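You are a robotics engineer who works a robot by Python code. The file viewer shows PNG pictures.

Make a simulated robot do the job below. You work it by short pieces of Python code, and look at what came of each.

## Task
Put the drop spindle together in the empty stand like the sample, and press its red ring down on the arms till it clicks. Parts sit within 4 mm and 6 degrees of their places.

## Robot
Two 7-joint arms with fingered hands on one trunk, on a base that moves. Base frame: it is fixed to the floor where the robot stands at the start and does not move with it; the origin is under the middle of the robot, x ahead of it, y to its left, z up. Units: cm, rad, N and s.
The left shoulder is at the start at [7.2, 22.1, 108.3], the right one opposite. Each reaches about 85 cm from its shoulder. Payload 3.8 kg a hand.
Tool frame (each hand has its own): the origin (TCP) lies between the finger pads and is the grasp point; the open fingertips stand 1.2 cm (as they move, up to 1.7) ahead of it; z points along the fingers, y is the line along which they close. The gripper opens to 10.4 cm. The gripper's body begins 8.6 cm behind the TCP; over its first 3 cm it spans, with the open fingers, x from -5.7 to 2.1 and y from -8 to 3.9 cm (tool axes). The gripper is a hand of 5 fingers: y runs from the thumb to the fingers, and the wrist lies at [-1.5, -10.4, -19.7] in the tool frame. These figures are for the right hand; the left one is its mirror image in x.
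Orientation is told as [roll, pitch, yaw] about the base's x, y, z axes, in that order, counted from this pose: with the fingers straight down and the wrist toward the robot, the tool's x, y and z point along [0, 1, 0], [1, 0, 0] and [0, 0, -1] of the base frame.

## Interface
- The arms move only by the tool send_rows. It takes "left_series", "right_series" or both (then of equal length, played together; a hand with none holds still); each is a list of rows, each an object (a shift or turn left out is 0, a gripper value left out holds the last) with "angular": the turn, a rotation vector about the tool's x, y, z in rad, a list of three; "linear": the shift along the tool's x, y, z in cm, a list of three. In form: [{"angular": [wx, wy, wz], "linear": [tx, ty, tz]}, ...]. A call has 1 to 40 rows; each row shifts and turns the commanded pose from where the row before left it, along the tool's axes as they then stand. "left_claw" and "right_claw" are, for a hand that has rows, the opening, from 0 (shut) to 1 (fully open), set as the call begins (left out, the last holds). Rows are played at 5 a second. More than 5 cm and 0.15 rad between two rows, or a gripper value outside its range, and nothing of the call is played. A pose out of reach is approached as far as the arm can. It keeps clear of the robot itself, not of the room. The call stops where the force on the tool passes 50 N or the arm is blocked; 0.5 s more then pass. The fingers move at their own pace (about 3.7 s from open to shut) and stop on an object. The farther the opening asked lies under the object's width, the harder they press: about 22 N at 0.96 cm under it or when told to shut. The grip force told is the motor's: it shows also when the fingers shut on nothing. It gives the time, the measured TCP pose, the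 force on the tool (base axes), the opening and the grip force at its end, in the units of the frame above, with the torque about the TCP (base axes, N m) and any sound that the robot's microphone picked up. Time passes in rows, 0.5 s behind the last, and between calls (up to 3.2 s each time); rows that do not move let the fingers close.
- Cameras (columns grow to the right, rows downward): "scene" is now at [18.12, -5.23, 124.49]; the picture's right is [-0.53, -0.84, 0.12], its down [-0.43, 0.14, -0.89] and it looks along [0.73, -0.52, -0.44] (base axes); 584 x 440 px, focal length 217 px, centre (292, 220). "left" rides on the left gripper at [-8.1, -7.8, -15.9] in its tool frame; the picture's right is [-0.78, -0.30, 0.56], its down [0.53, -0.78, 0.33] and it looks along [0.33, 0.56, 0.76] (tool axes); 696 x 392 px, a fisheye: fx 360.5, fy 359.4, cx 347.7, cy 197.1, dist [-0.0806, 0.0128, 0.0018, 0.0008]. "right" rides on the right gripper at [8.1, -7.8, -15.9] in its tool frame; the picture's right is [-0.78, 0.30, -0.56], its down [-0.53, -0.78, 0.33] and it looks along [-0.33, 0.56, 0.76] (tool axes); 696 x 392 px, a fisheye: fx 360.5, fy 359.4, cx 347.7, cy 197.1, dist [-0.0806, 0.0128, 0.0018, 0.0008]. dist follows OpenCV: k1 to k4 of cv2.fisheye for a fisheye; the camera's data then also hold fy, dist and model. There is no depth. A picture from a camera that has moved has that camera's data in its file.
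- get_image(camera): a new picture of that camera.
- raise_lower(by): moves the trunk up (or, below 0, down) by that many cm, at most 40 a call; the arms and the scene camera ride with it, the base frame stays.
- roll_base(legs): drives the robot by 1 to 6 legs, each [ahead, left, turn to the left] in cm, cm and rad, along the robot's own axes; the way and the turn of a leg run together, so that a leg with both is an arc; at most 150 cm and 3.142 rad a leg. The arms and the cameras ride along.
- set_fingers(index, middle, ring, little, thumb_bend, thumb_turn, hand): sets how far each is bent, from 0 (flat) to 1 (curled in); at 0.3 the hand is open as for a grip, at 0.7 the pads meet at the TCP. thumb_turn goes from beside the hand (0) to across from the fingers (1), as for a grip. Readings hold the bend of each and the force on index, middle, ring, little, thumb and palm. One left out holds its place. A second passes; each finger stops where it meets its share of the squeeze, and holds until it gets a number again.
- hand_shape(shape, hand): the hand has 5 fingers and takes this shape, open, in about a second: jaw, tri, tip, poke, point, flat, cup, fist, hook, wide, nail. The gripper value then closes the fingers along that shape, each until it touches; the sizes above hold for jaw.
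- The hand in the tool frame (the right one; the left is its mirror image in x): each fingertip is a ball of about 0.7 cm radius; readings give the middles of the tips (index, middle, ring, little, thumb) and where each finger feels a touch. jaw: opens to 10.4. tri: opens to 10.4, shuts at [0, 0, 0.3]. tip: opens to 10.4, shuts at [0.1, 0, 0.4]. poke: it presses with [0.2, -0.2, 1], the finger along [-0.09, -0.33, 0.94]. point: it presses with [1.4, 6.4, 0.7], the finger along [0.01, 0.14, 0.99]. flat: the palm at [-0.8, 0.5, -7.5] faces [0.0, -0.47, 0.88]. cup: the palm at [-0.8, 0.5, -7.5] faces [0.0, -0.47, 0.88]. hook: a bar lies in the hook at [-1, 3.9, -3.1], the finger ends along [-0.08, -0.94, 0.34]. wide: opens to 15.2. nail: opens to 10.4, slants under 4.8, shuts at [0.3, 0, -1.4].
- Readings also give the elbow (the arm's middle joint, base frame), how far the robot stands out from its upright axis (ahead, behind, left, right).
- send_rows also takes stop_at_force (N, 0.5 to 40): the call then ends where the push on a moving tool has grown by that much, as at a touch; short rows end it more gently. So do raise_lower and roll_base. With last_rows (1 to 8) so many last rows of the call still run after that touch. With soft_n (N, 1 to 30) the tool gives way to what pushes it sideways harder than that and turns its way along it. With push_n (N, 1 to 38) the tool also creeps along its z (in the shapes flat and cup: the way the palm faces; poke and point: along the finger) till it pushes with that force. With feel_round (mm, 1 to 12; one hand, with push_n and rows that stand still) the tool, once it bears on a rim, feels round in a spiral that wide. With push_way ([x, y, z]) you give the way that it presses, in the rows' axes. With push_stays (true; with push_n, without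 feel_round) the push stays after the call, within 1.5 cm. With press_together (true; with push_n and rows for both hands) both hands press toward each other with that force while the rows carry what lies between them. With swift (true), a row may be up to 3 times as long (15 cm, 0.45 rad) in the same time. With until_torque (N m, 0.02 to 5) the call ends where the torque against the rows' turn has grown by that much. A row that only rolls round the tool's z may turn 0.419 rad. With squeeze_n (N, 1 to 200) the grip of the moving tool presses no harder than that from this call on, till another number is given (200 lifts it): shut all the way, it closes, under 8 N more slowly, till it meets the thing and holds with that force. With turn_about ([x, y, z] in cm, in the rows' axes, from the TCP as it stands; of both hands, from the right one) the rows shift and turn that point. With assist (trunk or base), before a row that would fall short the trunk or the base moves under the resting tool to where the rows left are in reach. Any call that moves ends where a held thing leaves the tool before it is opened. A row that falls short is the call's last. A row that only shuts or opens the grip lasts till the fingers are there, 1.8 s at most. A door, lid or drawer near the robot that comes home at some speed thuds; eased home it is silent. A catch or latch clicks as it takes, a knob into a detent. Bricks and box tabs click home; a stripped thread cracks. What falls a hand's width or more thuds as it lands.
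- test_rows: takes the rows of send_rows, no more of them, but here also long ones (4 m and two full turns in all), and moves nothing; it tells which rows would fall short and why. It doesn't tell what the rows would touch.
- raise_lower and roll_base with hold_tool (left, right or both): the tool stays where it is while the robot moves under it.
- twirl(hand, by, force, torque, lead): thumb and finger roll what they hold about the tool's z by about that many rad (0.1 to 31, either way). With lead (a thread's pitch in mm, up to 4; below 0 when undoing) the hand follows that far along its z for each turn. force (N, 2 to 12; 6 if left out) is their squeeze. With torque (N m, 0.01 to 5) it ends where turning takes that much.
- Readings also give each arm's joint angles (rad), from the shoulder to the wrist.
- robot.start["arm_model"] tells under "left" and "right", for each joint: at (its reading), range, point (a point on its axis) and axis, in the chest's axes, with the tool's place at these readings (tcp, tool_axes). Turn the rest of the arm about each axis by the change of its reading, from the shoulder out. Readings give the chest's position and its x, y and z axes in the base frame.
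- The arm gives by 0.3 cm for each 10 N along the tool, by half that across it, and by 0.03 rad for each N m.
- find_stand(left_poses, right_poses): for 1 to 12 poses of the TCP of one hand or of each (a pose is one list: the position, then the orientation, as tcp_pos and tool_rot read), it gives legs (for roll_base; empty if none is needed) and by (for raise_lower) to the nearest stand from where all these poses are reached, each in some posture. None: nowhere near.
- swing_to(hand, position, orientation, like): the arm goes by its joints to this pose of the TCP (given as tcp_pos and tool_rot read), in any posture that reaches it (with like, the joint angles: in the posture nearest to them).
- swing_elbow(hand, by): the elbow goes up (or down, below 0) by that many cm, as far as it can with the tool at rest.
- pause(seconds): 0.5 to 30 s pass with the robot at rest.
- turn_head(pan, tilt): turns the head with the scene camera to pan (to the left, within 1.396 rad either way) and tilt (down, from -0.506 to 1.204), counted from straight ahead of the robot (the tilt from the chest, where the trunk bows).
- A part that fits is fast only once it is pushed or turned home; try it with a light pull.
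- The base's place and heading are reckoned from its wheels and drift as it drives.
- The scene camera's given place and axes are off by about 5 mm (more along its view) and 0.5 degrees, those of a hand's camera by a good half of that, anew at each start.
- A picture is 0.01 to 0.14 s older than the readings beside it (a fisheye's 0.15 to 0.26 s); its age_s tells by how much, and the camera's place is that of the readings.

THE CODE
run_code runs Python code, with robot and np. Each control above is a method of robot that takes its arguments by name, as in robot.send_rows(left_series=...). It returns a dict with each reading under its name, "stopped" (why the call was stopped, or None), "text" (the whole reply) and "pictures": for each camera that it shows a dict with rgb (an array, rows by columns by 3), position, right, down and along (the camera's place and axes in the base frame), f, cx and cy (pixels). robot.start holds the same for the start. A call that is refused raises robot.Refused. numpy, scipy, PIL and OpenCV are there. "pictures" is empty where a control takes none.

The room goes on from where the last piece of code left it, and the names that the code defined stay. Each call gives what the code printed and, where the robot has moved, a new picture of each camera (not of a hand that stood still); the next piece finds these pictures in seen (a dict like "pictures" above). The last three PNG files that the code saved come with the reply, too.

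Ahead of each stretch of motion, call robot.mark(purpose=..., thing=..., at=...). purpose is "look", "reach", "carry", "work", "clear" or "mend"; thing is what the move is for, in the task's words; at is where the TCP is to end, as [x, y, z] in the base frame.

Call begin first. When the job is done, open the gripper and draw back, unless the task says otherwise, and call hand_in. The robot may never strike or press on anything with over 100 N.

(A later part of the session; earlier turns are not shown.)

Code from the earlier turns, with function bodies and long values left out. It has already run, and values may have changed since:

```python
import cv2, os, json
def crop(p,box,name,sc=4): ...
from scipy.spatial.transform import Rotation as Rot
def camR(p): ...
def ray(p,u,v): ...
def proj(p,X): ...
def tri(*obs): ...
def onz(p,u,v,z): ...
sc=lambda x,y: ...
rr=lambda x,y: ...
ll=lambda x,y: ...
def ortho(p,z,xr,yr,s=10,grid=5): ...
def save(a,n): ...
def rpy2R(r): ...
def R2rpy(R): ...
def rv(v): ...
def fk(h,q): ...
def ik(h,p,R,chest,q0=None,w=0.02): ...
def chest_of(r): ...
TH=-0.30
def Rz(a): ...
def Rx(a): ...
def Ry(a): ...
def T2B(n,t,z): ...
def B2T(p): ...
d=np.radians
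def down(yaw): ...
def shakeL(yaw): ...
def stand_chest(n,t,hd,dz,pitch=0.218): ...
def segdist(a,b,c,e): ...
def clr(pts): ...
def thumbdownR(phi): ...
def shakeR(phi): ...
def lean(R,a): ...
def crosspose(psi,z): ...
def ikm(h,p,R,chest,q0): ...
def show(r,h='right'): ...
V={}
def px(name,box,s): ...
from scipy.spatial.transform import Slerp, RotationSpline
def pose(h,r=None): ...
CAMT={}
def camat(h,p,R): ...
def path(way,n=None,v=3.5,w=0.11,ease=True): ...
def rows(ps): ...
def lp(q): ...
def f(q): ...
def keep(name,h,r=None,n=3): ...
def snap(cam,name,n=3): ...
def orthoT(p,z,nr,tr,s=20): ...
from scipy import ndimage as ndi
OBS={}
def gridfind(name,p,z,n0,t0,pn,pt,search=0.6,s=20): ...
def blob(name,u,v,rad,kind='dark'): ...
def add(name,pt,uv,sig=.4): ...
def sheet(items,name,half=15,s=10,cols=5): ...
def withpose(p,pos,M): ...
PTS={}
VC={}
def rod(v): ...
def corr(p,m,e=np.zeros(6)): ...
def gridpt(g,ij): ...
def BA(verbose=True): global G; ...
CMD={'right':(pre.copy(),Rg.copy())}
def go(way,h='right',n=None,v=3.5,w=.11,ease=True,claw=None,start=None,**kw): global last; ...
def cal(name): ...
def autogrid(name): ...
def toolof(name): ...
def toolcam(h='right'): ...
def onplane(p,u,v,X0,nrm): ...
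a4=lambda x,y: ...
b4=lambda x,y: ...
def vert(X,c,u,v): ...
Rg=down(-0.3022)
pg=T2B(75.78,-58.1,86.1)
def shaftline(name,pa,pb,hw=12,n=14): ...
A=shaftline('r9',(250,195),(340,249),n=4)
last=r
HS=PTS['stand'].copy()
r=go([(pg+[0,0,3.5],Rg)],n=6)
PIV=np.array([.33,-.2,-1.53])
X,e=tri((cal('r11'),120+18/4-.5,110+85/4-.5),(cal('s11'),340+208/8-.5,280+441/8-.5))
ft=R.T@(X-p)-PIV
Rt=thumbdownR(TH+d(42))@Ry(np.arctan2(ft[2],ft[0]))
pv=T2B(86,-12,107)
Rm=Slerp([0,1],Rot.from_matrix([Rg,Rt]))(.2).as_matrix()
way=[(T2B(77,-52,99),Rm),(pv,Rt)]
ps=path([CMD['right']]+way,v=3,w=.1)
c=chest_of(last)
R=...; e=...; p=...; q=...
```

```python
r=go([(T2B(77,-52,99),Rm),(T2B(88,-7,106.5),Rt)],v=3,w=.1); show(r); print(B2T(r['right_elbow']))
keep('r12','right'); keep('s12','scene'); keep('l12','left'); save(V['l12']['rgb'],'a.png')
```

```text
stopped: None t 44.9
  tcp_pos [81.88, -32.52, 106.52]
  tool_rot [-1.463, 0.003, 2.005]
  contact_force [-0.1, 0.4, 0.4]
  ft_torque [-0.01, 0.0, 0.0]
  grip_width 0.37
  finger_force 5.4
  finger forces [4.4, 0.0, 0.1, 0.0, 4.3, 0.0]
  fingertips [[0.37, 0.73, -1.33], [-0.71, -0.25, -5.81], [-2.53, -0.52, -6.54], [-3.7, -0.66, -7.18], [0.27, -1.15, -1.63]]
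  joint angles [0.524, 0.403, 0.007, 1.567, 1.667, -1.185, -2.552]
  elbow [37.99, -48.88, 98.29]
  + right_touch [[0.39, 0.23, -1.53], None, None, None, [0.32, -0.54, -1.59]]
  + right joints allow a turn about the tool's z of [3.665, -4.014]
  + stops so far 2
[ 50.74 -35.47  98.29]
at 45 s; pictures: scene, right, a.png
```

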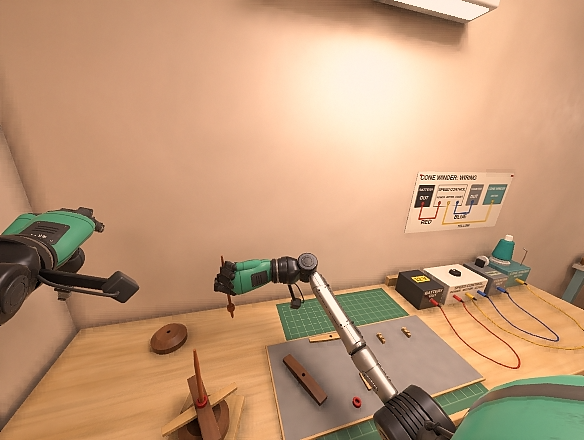

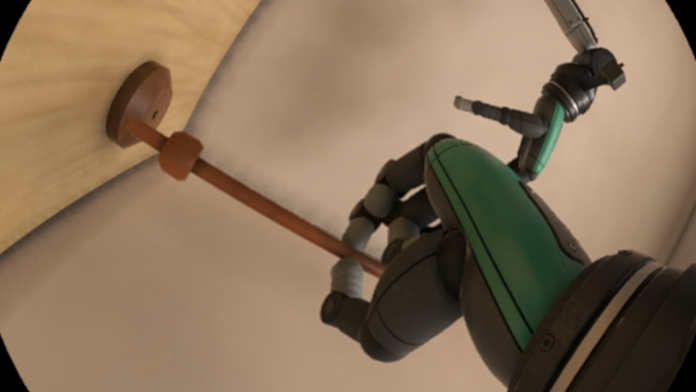

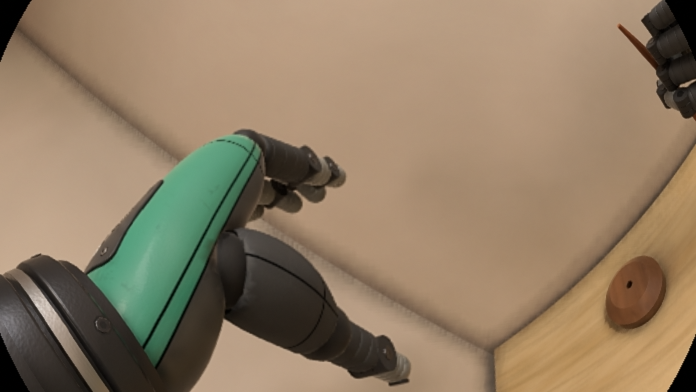

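```python
add('r12','stand',blob('r12',154.5,114.5,6),.35); add('l12','stand',blob('l12',629,284,6),.3)
sheet([('r12',OBS['r12']['stand'][:2],'stand'),('r12',(126,120),'foot'),('l12',OBS['l12']['stand'][:2],'stand'),('l12',(618,25),'top'),('s12',(232.5,318),'foot'),('s12',(220.5,254),'top'),('s12',(295,301),'cam'),('s12',(169,333),'stand')],'a.png',cols=4)
crop(V['r12'],(90,40,410,300),'b.png',4)
```

```text
at 45 s; pictures: a.png, b.png
```

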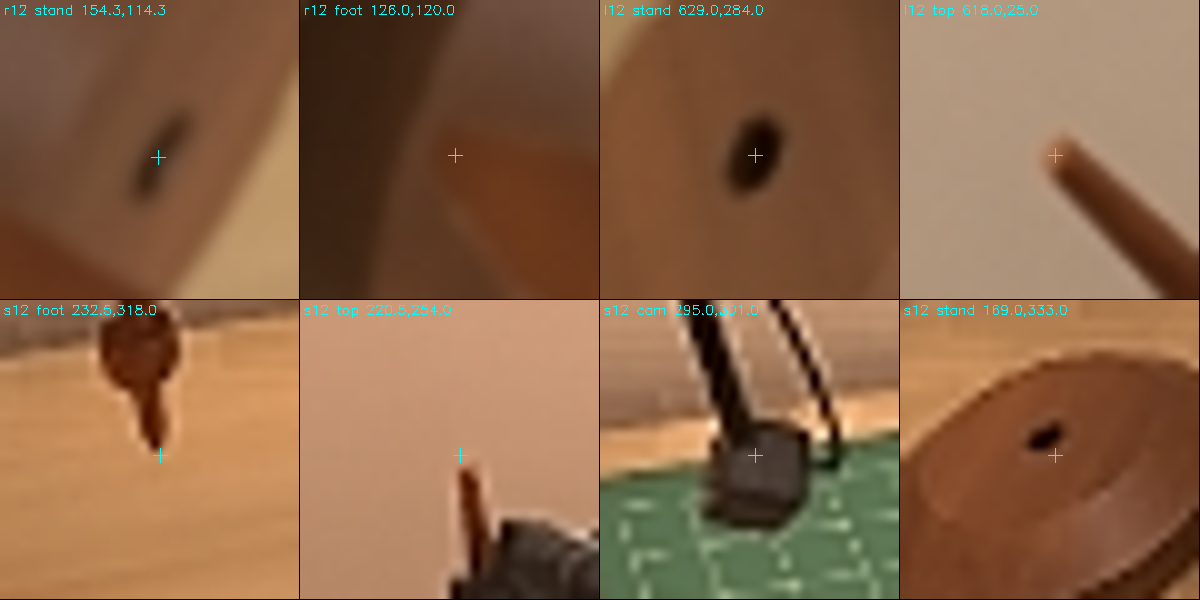

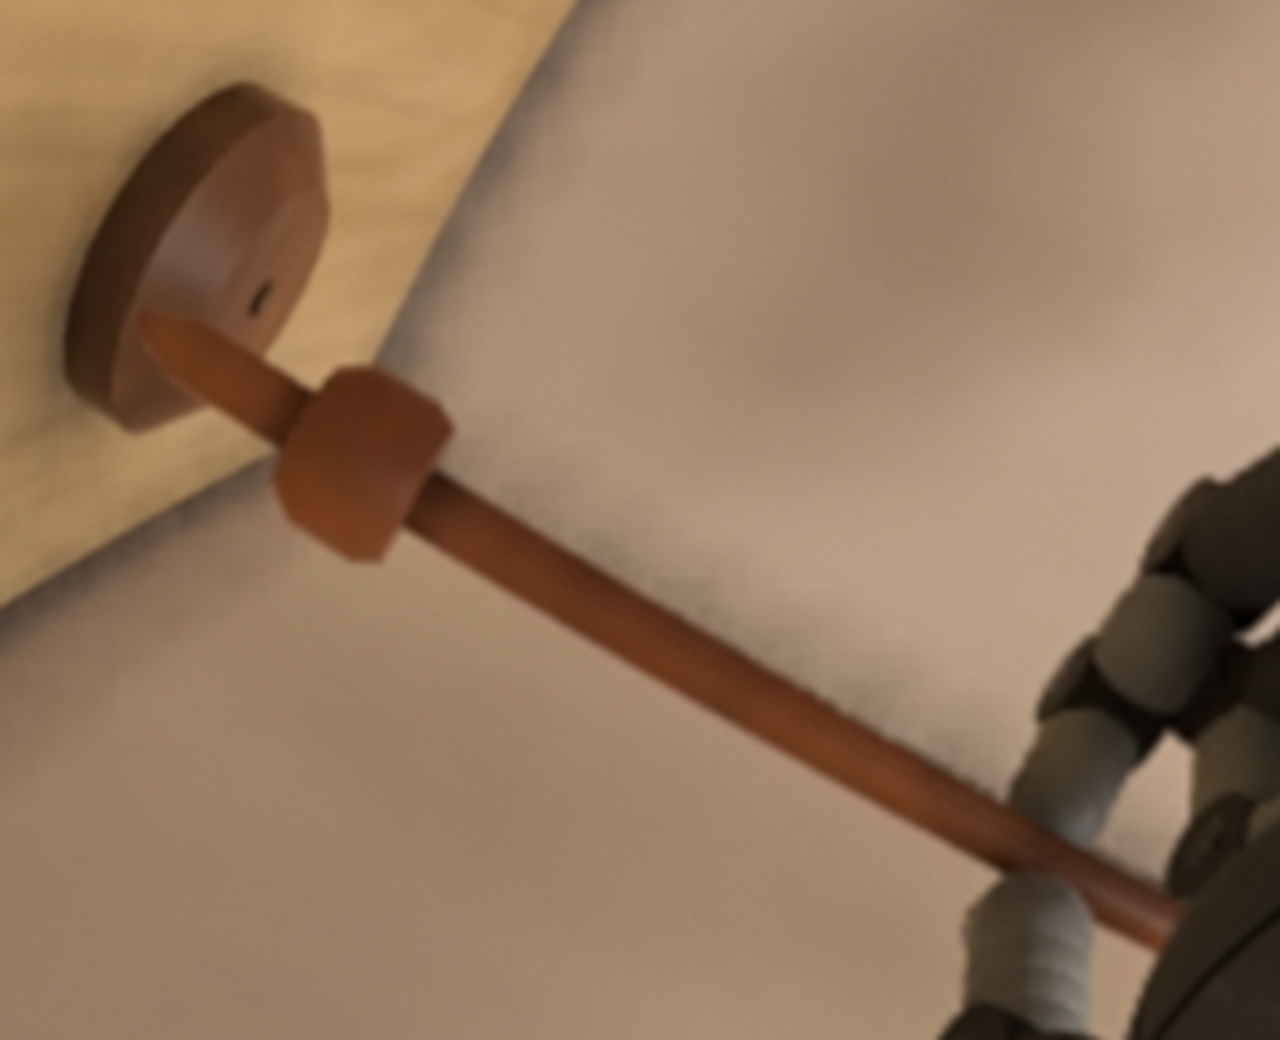

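```python
add('r12','foot12',(123.9,118.3),.5); add('s12','foot12',(232.2,317.7),.4); add('l12','top12',(617.8,24.6),.4); add('s12','top12',(220.9,254.8),.4); add('s12','stand',(168,331.1),.35); print(autogrid('s12'),autogrid('r8'),autogrid('r11'))
add('r8','thinhole',blob('r8',92,46,8),.3); add('r11','thinhole',blob('r11',86,46.5,8),.3)
add('s12','thickhole',blob('s12',303,374,3),.3)
BA(False)
p,R=toolof('r12'); ft=R.T@(PTS['foot12']-p); tp=R.T@(PTS['top12']-p); print(ft,tp,np.linalg.norm(ft-tp),'line at pivot',ft+(tp-ft)*(ft[0]-.33)/(ft[0]-tp[0]))
u=(ft-PIV)/np.linalg.norm(ft-PIV); print(u.round(3).tolist(),np.linalg.norm(ft-PIV),(R@u).round(3).tolist())
print(B2T(onz(cal('s12'),*blob('s12',168,331,2.5),88)),B2T(onz(cal('r12'),154.3,114.3,PTS['stand'][2])))
print('sample tip',B2T(tri((VC['r1'],21,86),(VC['s1'],194.5,349))[0]))
```

```text
74 53 55
right [ 0.11  0.03 -0.37] [-1.45  0.75  6.07] sd [0.03 0.03 0.08]
left [-0.12  0.03  0.73] [ 2.37 -1.21  4.9 ] sd [0.17 0.15 0.18]
scene [ 0.04  0.08 -0.  ] [-1.07 12.92  1.22] sd [0.18 0.18 0.19]
grid [84.6482, -53.217, 85.044, -0.3076, 2.4229, 2.5376] [0.12 0.06 0.1 ]
foot [ 59.27 -64.99  87.47] [ 75.82 -44.57  87.47] [0.07 0.05 0.12]
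foot12 [ 79.68 -34.42  93.22] [86.3  -9.33 93.22] [0.12 0.14 0.1 ]
gc [ 86.84 -52.08  84.95] [ 98.35 -24.1   84.95] [0.14 0.08 0.13]
ring [ 49.62 -51.64  86.63] [ 62.66 -34.67  86.63] [0.06 0.08 0.13]
stand [ 89.01 -19.18  88.22] [90.7   7.98 88.22] [0.13 0.16 0.1 ]
thickhole [ 59.94 -44.58  87.58] [ 70.44 -24.87  87.58] [0.07 0.08 0.12]
thinhole [ 65.43 -58.51  86.6 ] [ 79.8  -36.56  86.6 ] [0.08 0.05 0.1 ]
top [ 53.43 -83.39  87.39] [ 75.69 -63.88  87.39] [0.08 0.2  0.32]
top12 [ 81.05 -32.96 112.33] [ 87.17  -7.53 112.33] [0.3  0.21 0.18]
[13.68 -0.56 -1.27] [-5.52  0.11 -1.46] 19.210615776131235 line at pivot [ 0.33 -0.1  -1.4 ]
[0.999, -0.027, 0.019] 13.35287502185267 [-0.066, -0.065, -0.996]
[90.91  8.11 88.  ] [90.81  8.09 88.22]
sample tip [ 65.99  -3.45 106.76]
at 45 s; pictures: none, as the robot has not moved
```

```python
BA(True)
for k in('s12','r12','l12','s1'):
    print(k,{n:(proj(VC[k],PTS[n])[0]-OBS[k][n][:2]).round(2).tolist() for n in OBS[k] if n in PTS})
for k in V:
    if V[k]['cam']=='right':
        p,R=toolof(k); print(k,V[k]['tool'][0]-p,Rot.from_matrix(V[k]['tool'][1]@R.T).as_rotvec()*1000)
```

```text
r1 89 rms 0.18 max 0.54 [ 0.26 -0.28 -0.21] [-0.71  0.56 -1.63]
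r2 89 rms 0.16 max 0.41 [0.03 0.05 0.13] [-0.65 -0.79 -1.15]
r3 79 rms 0.12 max 0.42 [0.02 0.01 0.15] [-2.43 -1.83  1.06]
l1 26 rms 0.18 max 0.37 [ 0.11 -0.1  -0.16] [-0.05 -0.63 -3.29]
s1 107 rms 0.19 max 1.41 [-0.05  0.02  0.02] [ 0.24 -0.79 -0.56]
l2 2 rms 0.21 max 0.33 [-0.03 -0.02  0.  ] [-1.12  0.89 -0.6 ]
l3 1 rms 0.12 max 0.16 [0.02 0.01 0.02] [ 0.27 -1.29  0.33]
r4 76 rms 0.1 max 0.31 [-0.01 -0.03  0.05] [ 2.18 -0.23 -0.67]
r6 77 rms 0.1 max 0.27 [ 0.06  0.   -0.01] [ 0.25 -0.1  -0.11]
r7 57 rms 0.12 max 0.35 [ 0.06 -0.07  0.  ] [-1.1  -0.14  0.  ]
r12 2 rms 0.07 max 0.13 [-0.02  0.01 -0.02] [-0.33  0.53  0.7 ]
l12 2 rms 0.05 max 0.09 [-0.    0.02  0.  ] [0.67 0.13 0.64]
s12 78 rms 0.18 max 0.6 [ 0.01 -0.   -0.  ] [-0.07  0.14 -0.23]
r8 54 rms 0.11 max 0.22 [-0.04  0.02 -0.  ] [ 0.39  1.05 -0.17]
r11 56 rms 0.12 max 0.36 [-0.13  0.08 -0.25] [ 0.4   0.62 -0.36]
right [ 0.11  0.03 -0.37] [-1.45  0.75  6.07] sd [0.03 0.03 0.08]
left [-0.12  0.03  0.73] [ 2.37 -1.21  4.9 ] sd [0.17 0.15 0.18]
scene [ 0.04  0.08 -0.  ] [-1.07 12.92  1.22] sd [0.18 0.18 0.19]
grid [84.6482, -53.217, 85.044, -0.3076, 2.4229, 2.5376] [0.12 0.06 0.1 ]
foot [ 59.27 -64.99  87.47] [ 75.82 -44.57  87.47] [0.07 0.05 0.12]
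foot12 [ 79.68 -34.42  93.22] [86.3  -9.33 93.22] [0.12 0.14 0.1 ]
gc [ 86.84 -52.08  84.95] [ 98.35 -24.1   84.95] [0.14 0.08 0.13]
ring [ 49.62 -51.64  86.63] [ 62.66 -34.67  86.63] [0.06 0.08 0.13]
stand [ 89.01 -19.18  88.22] [90.7   7.98 88.22] [0.13 0.16 0.1 ]
thickhole [ 59.94 -44.58  87.58] [ 70.44 -24.87  87.58] [0.07 0.08 0.12]
thinhole [ 65.43 -58.51  86.6 ] [ 79.8  -36.56  86.6 ] [0.08 0.05 0.1 ]
top [ 53.43 -83.39  87.39] [ 75.69 -63.88  87.39] [0.08 0.2  0.32]
top12 [ 81.05 -32.96 112.33] [ 87.17  -7.53 112.33] [0.3  0.21 0.18]
s12 {'foot12': [-0.01, -0.03], 'top12': [0.02, 0.1], 'stand': [0.27, 0.1], 'thickhole': [0.06, 0.03]}
r12 {'stand': [-0.02, -0.13], 'foot12': [-0.0, -0.01]}
l12 {'stand': [-0.04, 0.09], 'top12': [-0.03, -0.01]}
s1 {'thinhole': [-0.01, 0.09], 'thickhole': [0.14, 0.1], 'stand': [0.04, -0.07], 'foot': [-0.28, -0.13], 'top': [0.1, -0.0], 'ring': [0.11, 0.19], 'gc': [-0.24, -0.04]}
r1 [ 0.13 -0.08 -0.04] [ 0.67  1.96 -1.34]
r2 [0.08 0.1  0.06] [ 0.5   1.12 -0.9 ]
r3 [-0.03 -0.06 -0.01] [-2.42 -3.71  1.35]
r4 [-0.02  0.07 -0.03] [ 4.51 -2.93 -0.23]
r5 [ 0.07  0.   -0.26] [ 1.55  1.53 -0.08]
r6 [ 0.08 -0.   -0.26] [ 1.46  1.75 -0.36]
r7 [ 0.1  -0.01 -0.1 ] [1.19 1.48 1.96]
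r8 [-0.   -0.01 -0.19] [1.27 2.5  0.59]
r9 [ 0.05  0.11 -0.09] [ 2.79 -1.44  0.07]
r10 [ 0.05  0.11 -0.09] [ 2.79 -1.44  0.07]
r11 [-0.08  0.09 -0.15] [ 0.38 -1.75 -1.13]
r12 [-0.01  0.19 -0.16] [ 0.38  1.72 -1.51]
at 45 s; pictures: none, as the robot has not moved
```

```python
import collections
LOOSE=collections.defaultdict(lambda:1.6,{'r1':4,'r2':8,'l1':4,'s1':4,'r11':3})
for k in OBS: LOOSE[k]
class LD(dict):
    def get(s,k,dflt=None): return dict.get(s,k,1.6)
LOOSE=LD(LOOSE); BA(False)
def align(R,u,target=(0,0,-1.)):
    a=R@u; a=a/np.linalg.norm(a); ax=np.cross(a,target); s_=np.linalg.norm(ax)
    return rv(ax/max(s_,1e-9)*np.arctan2(s_,a@np.array(target)))@R
p,R=toolof('r12'); ft=R.T@(PTS['foot12']-p); tp=R.T@(PTS['top12']-p); u=(ft-tp)/np.linalg.norm(ft-tp); print(ft,tp,u.round(3).tolist(),((ft-PIV)/13.3).round(3).tolist())
u=(u+(ft-PIV)/13.3)/2
HS=PTS['stand'].copy(); c=chest_of(last)
for phi in(30,35,40):
    Ri=align(thumbdownR(TH+d(phi)),u)
    ps=path([CMD['right'],(HS+[0,0,3]-Ri@ft,Ri),(HS+[0,0,-3.2]-Ri@ft,Ri)],n=20); print(phi,robot.test_rows(right_series=rows(ps))['text'][:200])
    q=np.array(last['right_joint angles'])
    for p,R in ps: q,e,pts=ik('right',p,R,c,q)
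    print(round(e,2),q,'elb',B2T(pts[3]),'wr',B2T(pts[5]),'cam',B2T(p+R@CAMT['right'][0]),clr(pts))
```

```text
right [ 0.12  0.03 -0.34] [-1.32  0.27  5.35] sd [0.04 0.04 0.09]
left [-0.12  0.04  0.6 ] [ 1.32 -2.41  4.52] sd [0.18 0.16 0.21]
scene [0.09 0.08 0.  ] [-1.53 11.79  0.88] sd [0.21 0.19 0.21]
grid [84.6251, -53.2073, 85.0083, -0.3069, 2.4224, 2.5374] [0.14 0.08 0.12]
foot [ 59.25 -65.    87.44] [ 75.82 -44.59  87.44] [0.08 0.06 0.14]
foot12 [ 79.65 -34.41  93.2 ] [86.26 -9.34 93.2 ] [0.14 0.15 0.11]
gc [ 86.8  -52.08  84.93] [ 98.32 -24.1   84.93] [0.16 0.09 0.15]
ring [ 49.6  -51.66  86.6 ] [ 62.65 -34.69  86.6 ] [0.07 0.09 0.15]
stand [ 88.98 -19.15  88.16] [90.67  8.   88.16] [0.16 0.18 0.12]
thickhole [ 59.92 -44.59  87.55] [ 70.42 -24.89  87.55] [0.08 0.1  0.13]
thinhole [ 65.41 -58.51  86.57] [ 79.78 -36.57  86.57] [0.09 0.06 0.12]
top [ 53.43 -83.41  87.36] [ 75.69 -63.89  87.36] [0.1  0.2  0.32]
top12 [ 80.96 -32.94 112.35] [ 87.08  -7.54 112.35] [0.33 0.22 0.21]
[13.7  -0.54 -1.3 ] [-5.53  0.16 -1.53] [0.999, -0.036, 0.012] [1.005, -0.025, 0.017]
30 every row is in reach
right fingertips at the last pose, as now bent (base frame): [[88.8, -18.2, 98.4], [84.7, -20.2, 99.6], [84.0, -20.6, 101.3], [83.6, -20.9, 102.5], [89.0, -20.1, 98.4]]
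0.0 [ 0.67  0.23 -0.45  1.22  1.82 -0.55 -2.9 ] elb [ 52.73 -28.39  98.98] wr [ 80.09 -10.09 100.11] cam [81.81 -5.7  90.57] 14.0
35 every row is in reach
right fingertips at the last pose, as now bent (base frame): [[88.7, -18.2, 98.4], [84.8, -20.6, 99.6], [84.1, -21.0, 101.3], [83.7, -21.3, 102.5], [89.1, -20.1, 98.4]]
0.0 [ 0.71  0.22 -0.42  1.14  1.88 -0.69 -2.96] elb [ 53.46 -27.87  99.64] wr [ 81.7  -10.94 100.11] cam [83.04 -6.42 90.57] 15.1
40 every row is in reach
right fingertips at the last pose, as now bent (base frame): [[88.6, -18.2, 98.4], [85.0, -20.9, 99.6], [84.4, -21.4, 101.3], [84.0, -21.8, 102.5], [89.2, -20.1, 98.4]]
0.0 [ 0.72  0.11 -0.24  1.05  1.73 -0.9  -2.99] elb [ 53.39 -25.23  99.82] wr [ 83.39 -11.65 100.11] cam [84.33 -7.03 90.57] 15.1
at 45 s; pictures: scene
```

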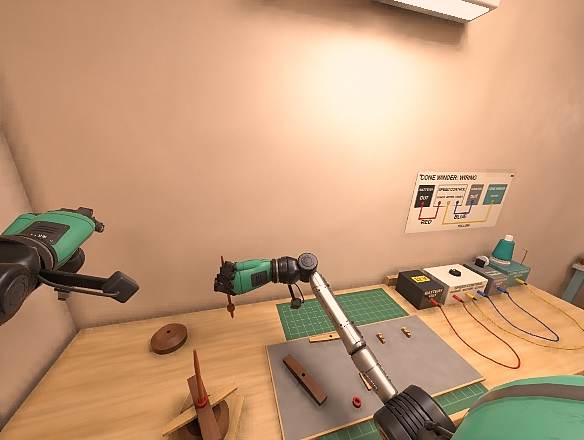

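```python
Ri=align(thumbdownR(TH+d(35)),u); FT=ft.copy()
robot.mark(purpose='carry',thing='shaft of the drop spindle',at=[float(x) for x in HS+[0,0,-2.6]-Ri@FT])
r=go([(HS+[-.6,-1,2.8]-Ri@FT,Ri),(HS+[0,0,.7]-Ri@FT,Ri)],v=2.2); show(r); print(B2T(r['right_elbow']))
keep('r13','right'); keep('s13','scene'); keep('l13','left')
print(toolof('r13')[0]-CMD['right'][0],Rot.from_matrix(toolof('r13')[1]@Ri.T).as_rotvec()*1000)
crop(V['l13'],(460,40,696,350),'a.png',4); crop(V['r13'],(50,40,230,200),'b.png',7); crop(V['s13'],(135,255,205,360),'c.png',10)
```

```text
stopped: None t 47.5
  tcp_pos [90.32, -18.37, 102.64]
  tool_rot [-1.562, -0.027, 1.886]
  contact_force [0.4, 1.3, -0.3]
  ft_torque [0.0, -0.01, -0.02]
  grip_width 0.37
  finger_force 5.7
  finger forces [4.4, 0.0, 0.0, 0.0, 4.2, 0.0]
  fingertips [[0.37, 0.73, -1.33], [-0.71, -0.25, -5.81], [-2.53, -0.52, -6.54], [-3.7, -0.66, -7.18], [0.27, -1.15, -1.63]]
  joint angles [0.705, 0.182, -0.333, 1.236, 1.681, -0.733, -2.794]
  elbow [43.1, -41.37, 99.6]
  + right_touch [[0.4, 0.15, -1.47], None, None, None, [0.31, -0.57, -1.59]]
  + right joints allow a turn about the tool's z of [1.396, -4.189]
  + stops so far 2
[ 53.4  -26.79  99.6 ]
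[-0.16  0.09  0.11] [-0.94 -7.46  5.87]
at 47 s; pictures: scene, right, a.png, b.png, c.png
```

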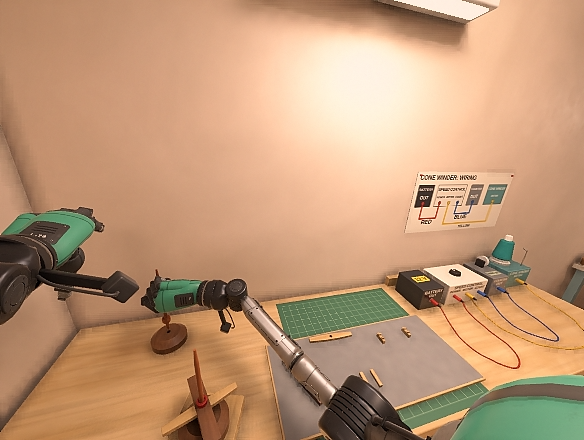

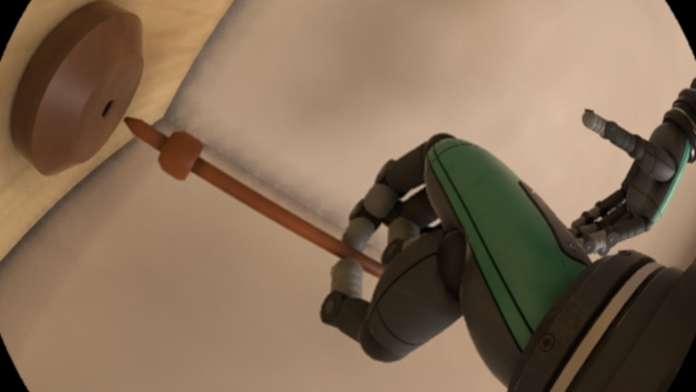

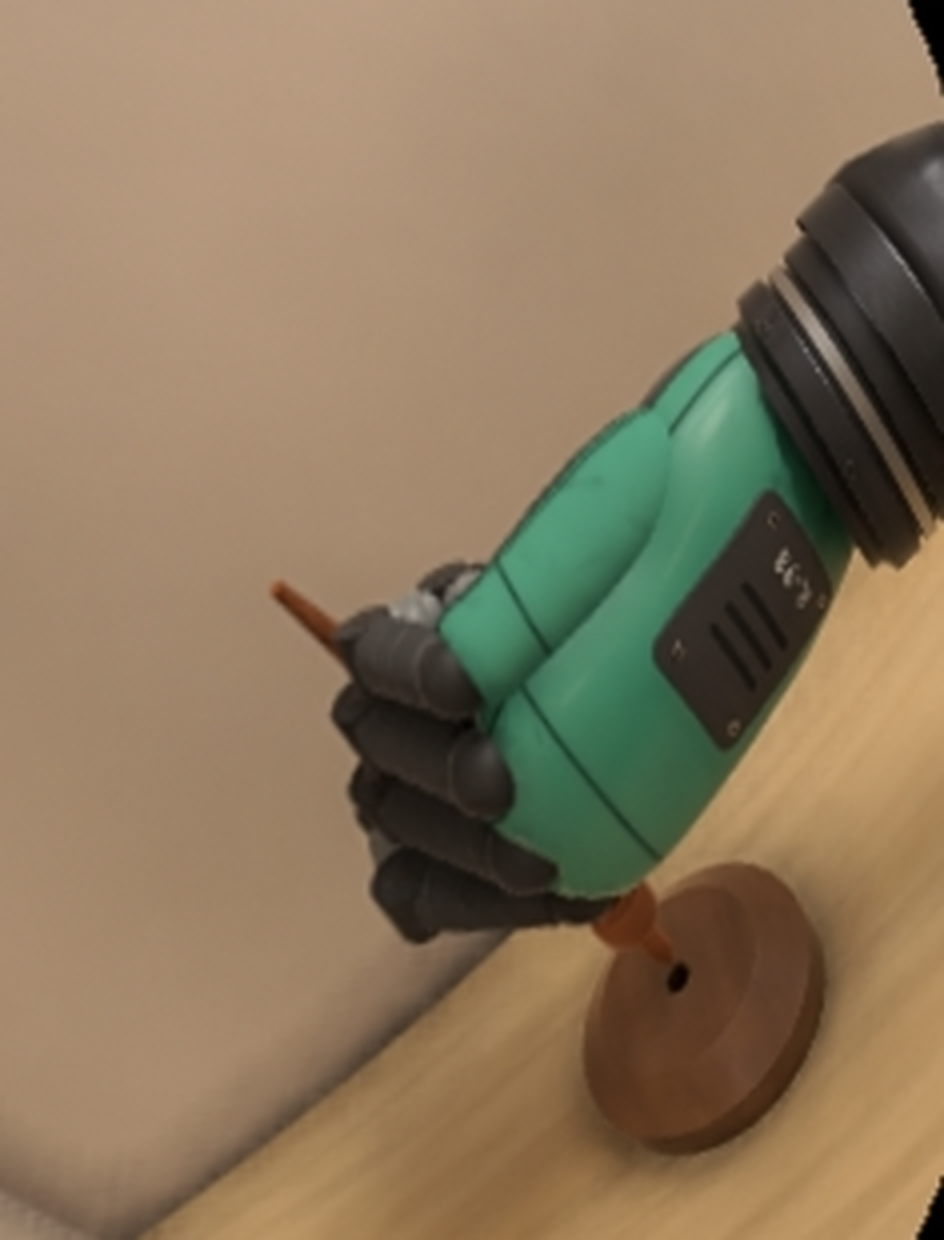

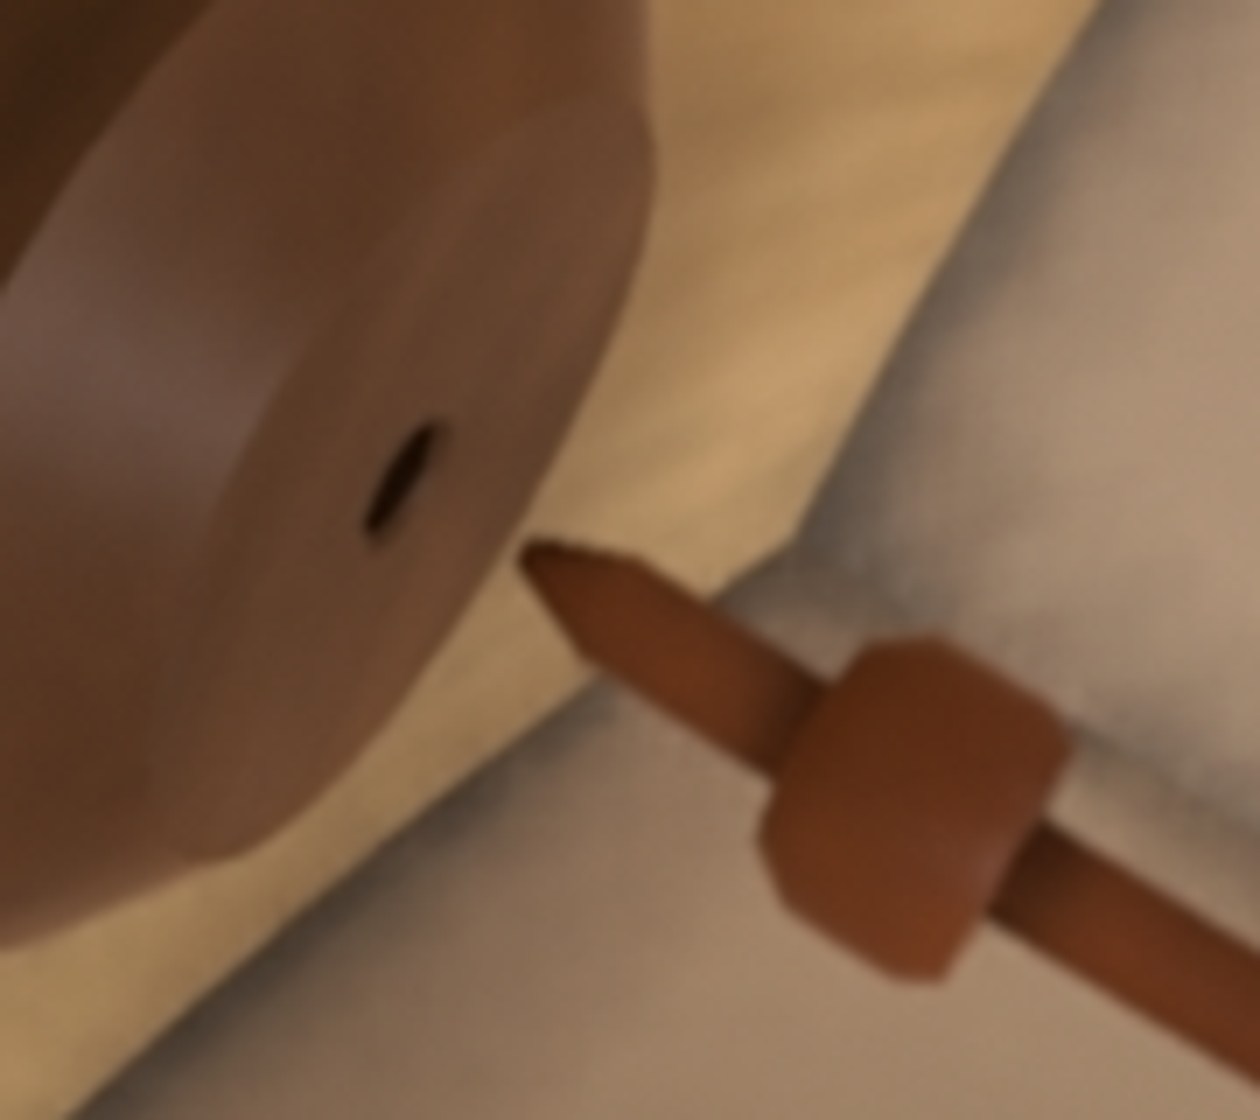

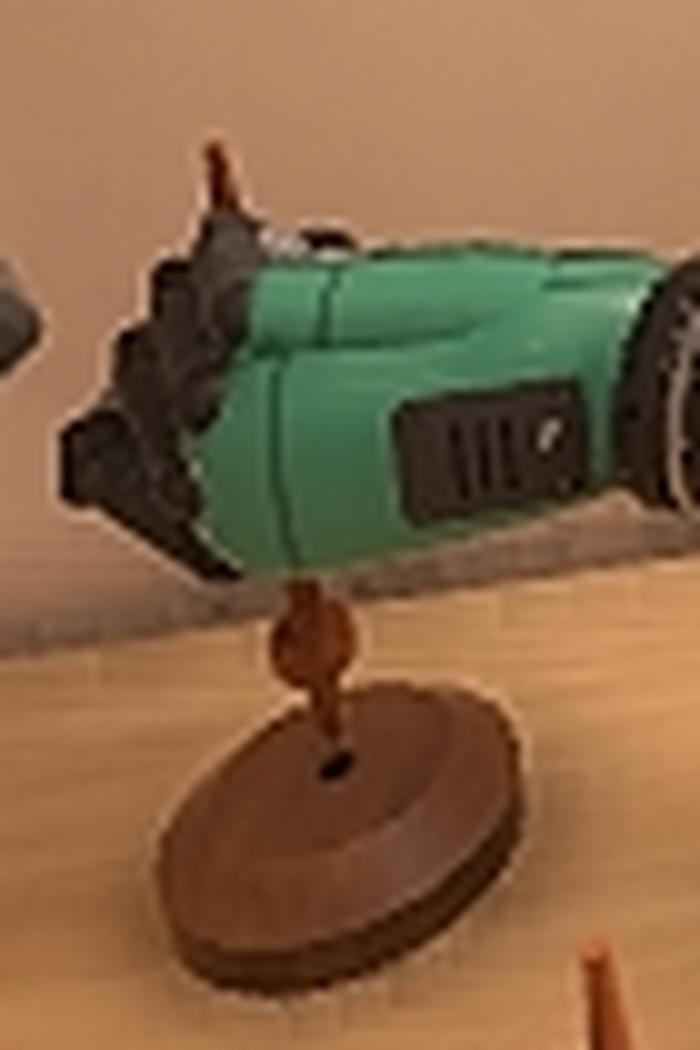

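```python
q13=px('r13',(50,40),7); l13=px('l13',(460,40),4); s13=px('s13',(135,255),10)
add('r13','stand',q13(405,480)[1:],.35); add('r13','foot13',q13(521,547)[1:],.35)
add('l13','stand',l13(678,978)[1:],.35); add('l13','foot13',l13(671,964)[1:],.6); add('l13','top13',l13(277,587)[1:],.35)
add('s13','stand',s13(336,768)[1:],.35); add('s13','foot13',s13(332,744)[1:],.4); add('s13','top13',s13(213,143)[1:],.35); print(autogrid('s13'))
BA(False); print(PTS['foot13']-PTS['stand'],PTS['top13']-PTS['foot13'])
p,R=toolof('r13'); print(p+R@PIV-PTS['stand'],p+R@FT-PTS['stand'])
c_=VC['r13']; nrm=(PTS['foot13']-c_['position'])*[1,1,0]; nrm/=np.linalg.norm(nrm)
W=[onplane(c_,*q13(*xy)[1:],PTS['foot13'],nrm)-PTS['foot13'] for xy in[(442,420),(368,540),(643,560),(582,658),(830,682),(773,780),(1077,742),(943,983),(1260,955),(1200,1043)]]
for a,b in zip(W[::2],W[1::2]): print('dia',np.linalg.norm(a-b).round(2),'mid',(a+b)/2)
```

```text
91
right [ 0.13  0.04 -0.27] [-1.02 -0.04  4.95] sd [0.04 0.03 0.08]
left [-0.01  0.08  0.63] [ 1.07 -2.35  4.04] sd [0.16 0.16 0.2 ]
scene [0.13 0.07 0.13] [-2.51 11.98  0.72] sd [0.19 0.17 0.18]
grid [84.6058, -53.245, 84.9753, -0.3063, 2.4199, 2.5346] [0.14 0.06 0.11]
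foot [ 59.27 -65.04  87.41] [ 75.84 -44.62  87.41] [0.08 0.06 0.13]
foot12 [ 79.61 -34.46  93.19] [86.24 -9.39 93.19] [0.14 0.15 0.11]
foot13 [ 88.77 -19.29  89.24] [90.5   7.81 89.24] [0.16 0.17 0.1 ]
gc [ 86.78 -52.12  84.89] [ 98.31 -24.14  84.89] [0.16 0.08 0.14]
ring [ 49.62 -51.71  86.57] [ 62.68 -34.74  86.57] [0.06 0.08 0.14]
stand [ 88.95 -19.21  88.09] [90.66  7.94 88.09] [0.15 0.16 0.1 ]
thickhole [ 59.92 -44.65  87.52] [ 70.44 -24.95  87.52] [0.08 0.09 0.12]
thinhole [ 65.41 -58.55  86.53] [ 79.8  -36.61  86.53] [0.09 0.06 0.11]
top [ 53.46 -83.42  87.33] [ 75.73 -63.9   87.33] [0.09 0.2  0.32]
top12 [ 81.04 -33.02 112.22] [ 87.18  -7.6  112.22] [0.32 0.21 0.19]
top13 [ 88.36 -19.1  108.63] [ 90.06   7.86 108.63] [0.82 0.17 0.45]
[-0.19 -0.08  1.15] [-0.41  0.18 19.39]
[-0.13  0.05 14.25] [-0.02  0.12  0.87]
dia 0.94 mid [ 0.05 -0.05 -1.09]
dia 0.75 mid [ 0.   -0.    0.86]
dia 0.73 mid [-0.01  0.01  2.5 ]
dia 1.78 mid [-0.02  0.02  4.2 ]
dia 0.69 mid [-0.03  0.03  5.94]
at 47 s; pictures: none, as the robot has not moved
```

```python
p0=CMD['right'][0]
r=go([(p0+[.13,.03,-.9],Ri),(p0+[.13,.03,-3.6],Ri)],n=9,stop_at_force=3); show(r); print(B2T(r['right_elbow']))
keep('r14','right'); keep('l14','left')
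print(toolof('r14')[0]-toolof('r13')[0])
crop(V['l14'],(460,90,696,350),'a.png',4); crop(V['r14'],(70,20,400,300),'b.png',4)
```

```text
stopped: None t 49.6
  tcp_pos [90.3, -18.49, 99.07]
  tool_rot [-1.562, -0.027, 1.886]
  contact_force [0.1, 0.4, 1.2]
  ft_torque [0.0, 0.02, 0.01]
  grip_width 0.37
  finger_force 5.6
  finger forces [4.2, 0.0, 0.0, 0.1, 4.3, 0.1]
  fingertips [[0.37, 0.73, -1.33], [-0.71, -0.25, -5.81], [-2.53, -0.52, -6.54], [-3.7, -0.66, -7.18], [0.27, -1.15, -1.63]]
  joint angles [0.681, 0.14, -0.295, 1.145, 1.73, -0.761, -2.937]
  elbow [42.31, -40.64, 99.37]
  + right_touch [[0.36, 0.19, -1.55], None, None, None, [0.31, -0.61, -1.68]]
  + right joints allow a turn about the tool's z of [1.571, -4.189]
  + stops so far 2
[ 52.43 -26.32  99.37]
[-0.01 -0.05 -3.59]
at 50 s; pictures: scene, right, a.png, b.png
```

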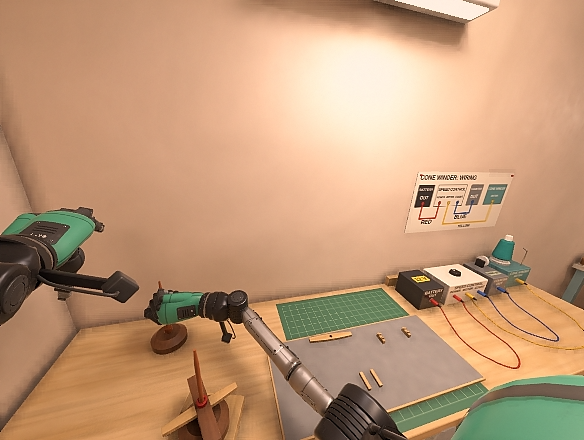

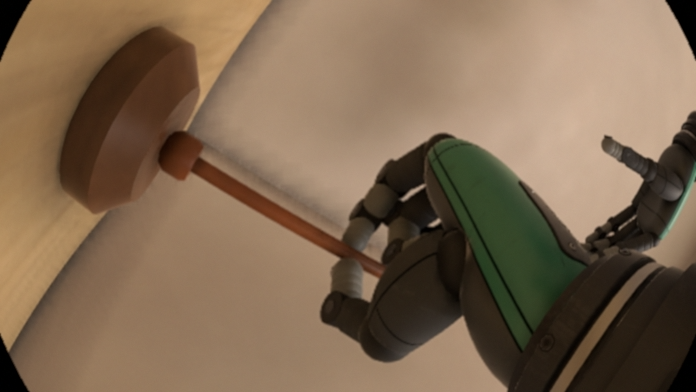

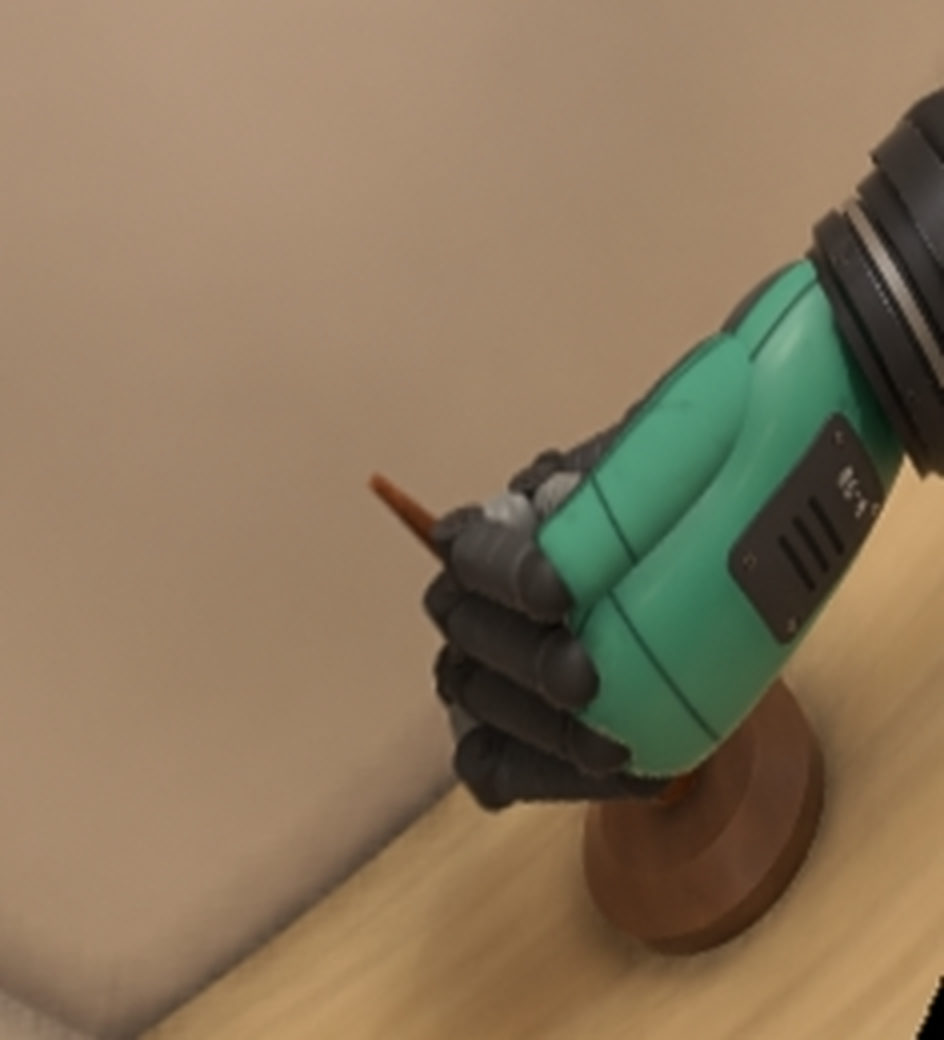

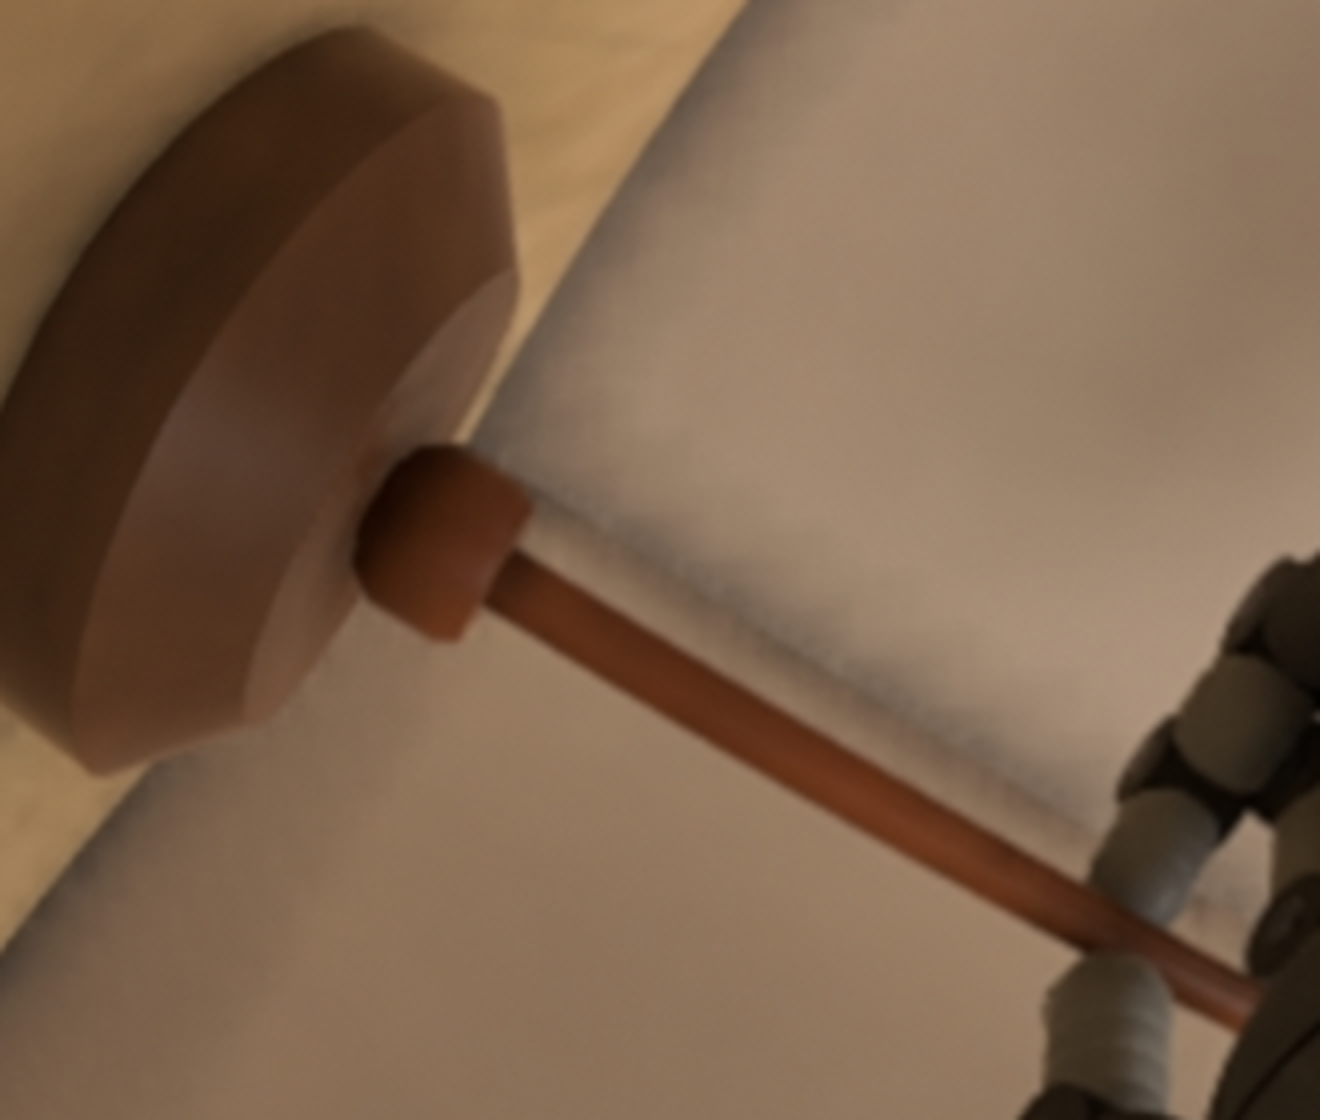

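```python
p0=CMD['right'][0]; p1=p0+[0,0,-.35]
robot.mark(purpose='work',thing='shaft of the drop spindle',at=[float(x) for x in p1])
STILL=dict(linear=[0,0,0])
r=robot.send_rows(right_series=rows(path([CMD['right'],(p1,Ri)],n=2))+[STILL]*4); last=r; CMD['right']=(p1,Ri); show(r)
keep('r15','right'); print(toolof('r15')[0]-toolof('r14')[0])
a=V['r14']['rgb'][100:200,130:230]; b=V['r15']['rgb'][100:200,130:230]
save(cv2.resize(np.hstack([a,b,np.clip(128+3*(b.astype(int)-a),0,255).astype(np.uint8)]),None,fx=5,fy=5,interpolation=cv2.INTER_CUBIC),'a.png')
```

```text
stopped: None t 50.8
  tcp_pos [90.26, -18.53, 98.82]
  tool_rot [-1.562, -0.027, 1.886]
  contact_force [-0.3, -0.3, 3.1]
  ft_torque [0.01, 0.06, 0.0]
  grip_width 0.37
  finger_force 5.9
  finger forces [4.0, 0.0, 0.0, 0.0, 4.0, 0.0]
  fingertips [[0.37, 0.73, -1.33], [-0.71, -0.25, -5.81], [-2.53, -0.52, -6.54], [-3.7, -0.66, -7.18], [0.12, -1.3, -1.62]]
  joint angles [0.679, 0.136, -0.293, 1.138, 1.731, -0.763, -2.946]
  elbow [42.35, -40.81, 98.86]
  + left_mean force [0.06, -0.03, -0.22]
  + right_mean force [0.31, 0.2, 3.37]
  + right_touch [[0.37, 0.21, -1.64], None, None, None, [0.31, -0.64, -1.57]]
  + right joints allow a turn about the tool's z of [1.571, -4.189]
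  + stops so far 2
[ 0.16  0.07 -0.  ]
at 51 s; pictures: scene, a.png
```

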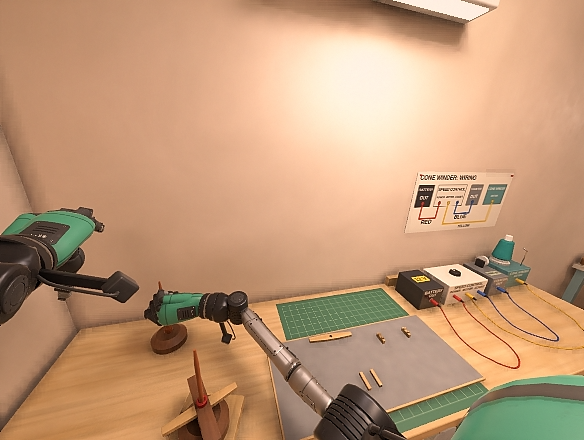

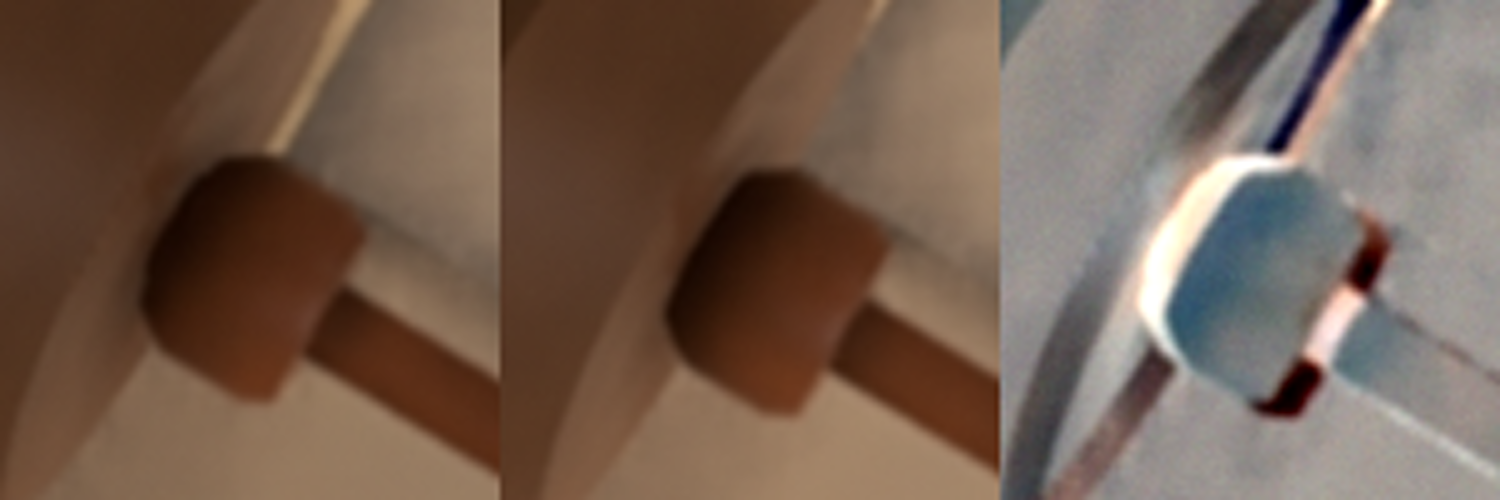

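```python
p0=CMD['right'][0]; pa=p0-3.2*Ri[:,2]+[0,0,.6]; pb=T2B(87,-6,103)
robot.mark(purpose='clear',thing='shaft of the drop spindle',at=[float(x) for x in pb])
ps=path([CMD['right'],(pa,Ri),(pb,Ri)],v=2.2)
r=robot.send_rows(right_series=[STILL]*5+rows(ps),right_claw=0.3); last=r; CMD['right']=ps[-1]; show(r)
keep('r16','right'); keep('l16','left'); keep('s16','scene')
crop(V['l16'],(460,90,696,350),'a.png',4); crop(V['s16'],(135,255,205,360),'c.png',10)
```

```text
stopped: None t 55.3
  tcp_pos [81.15, -31.41, 103.08]
  tool_rot [-1.562, -0.027, 1.886]
  contact_force [0.3, -0.3, -0.1]
  ft_torque [0.0, 0.0, 0.01]
  grip_width 3.11
  finger_force 0.1
  finger forces [0.0, 0.0, 0.1, 0.0, 0.0, 0.0]
  fingertips [[0.13, 2.37, -1.33], [-0.84, -0.42, -4.74], [-2.48, -0.71, -5.51], [-3.6, -0.84, -6.13], [0.19, -2.44, -1.57]]
  joint angles [0.36, 0.478, -0.108, 1.651, 1.826, -0.86, -2.719]
  elbow [33.79, -50.34, 96.9]
  + right joints allow a turn about the tool's z of [1.92, -4.014]
  + stops so far 2
at 55 s; pictures: scene, right, a.png, c.png
```

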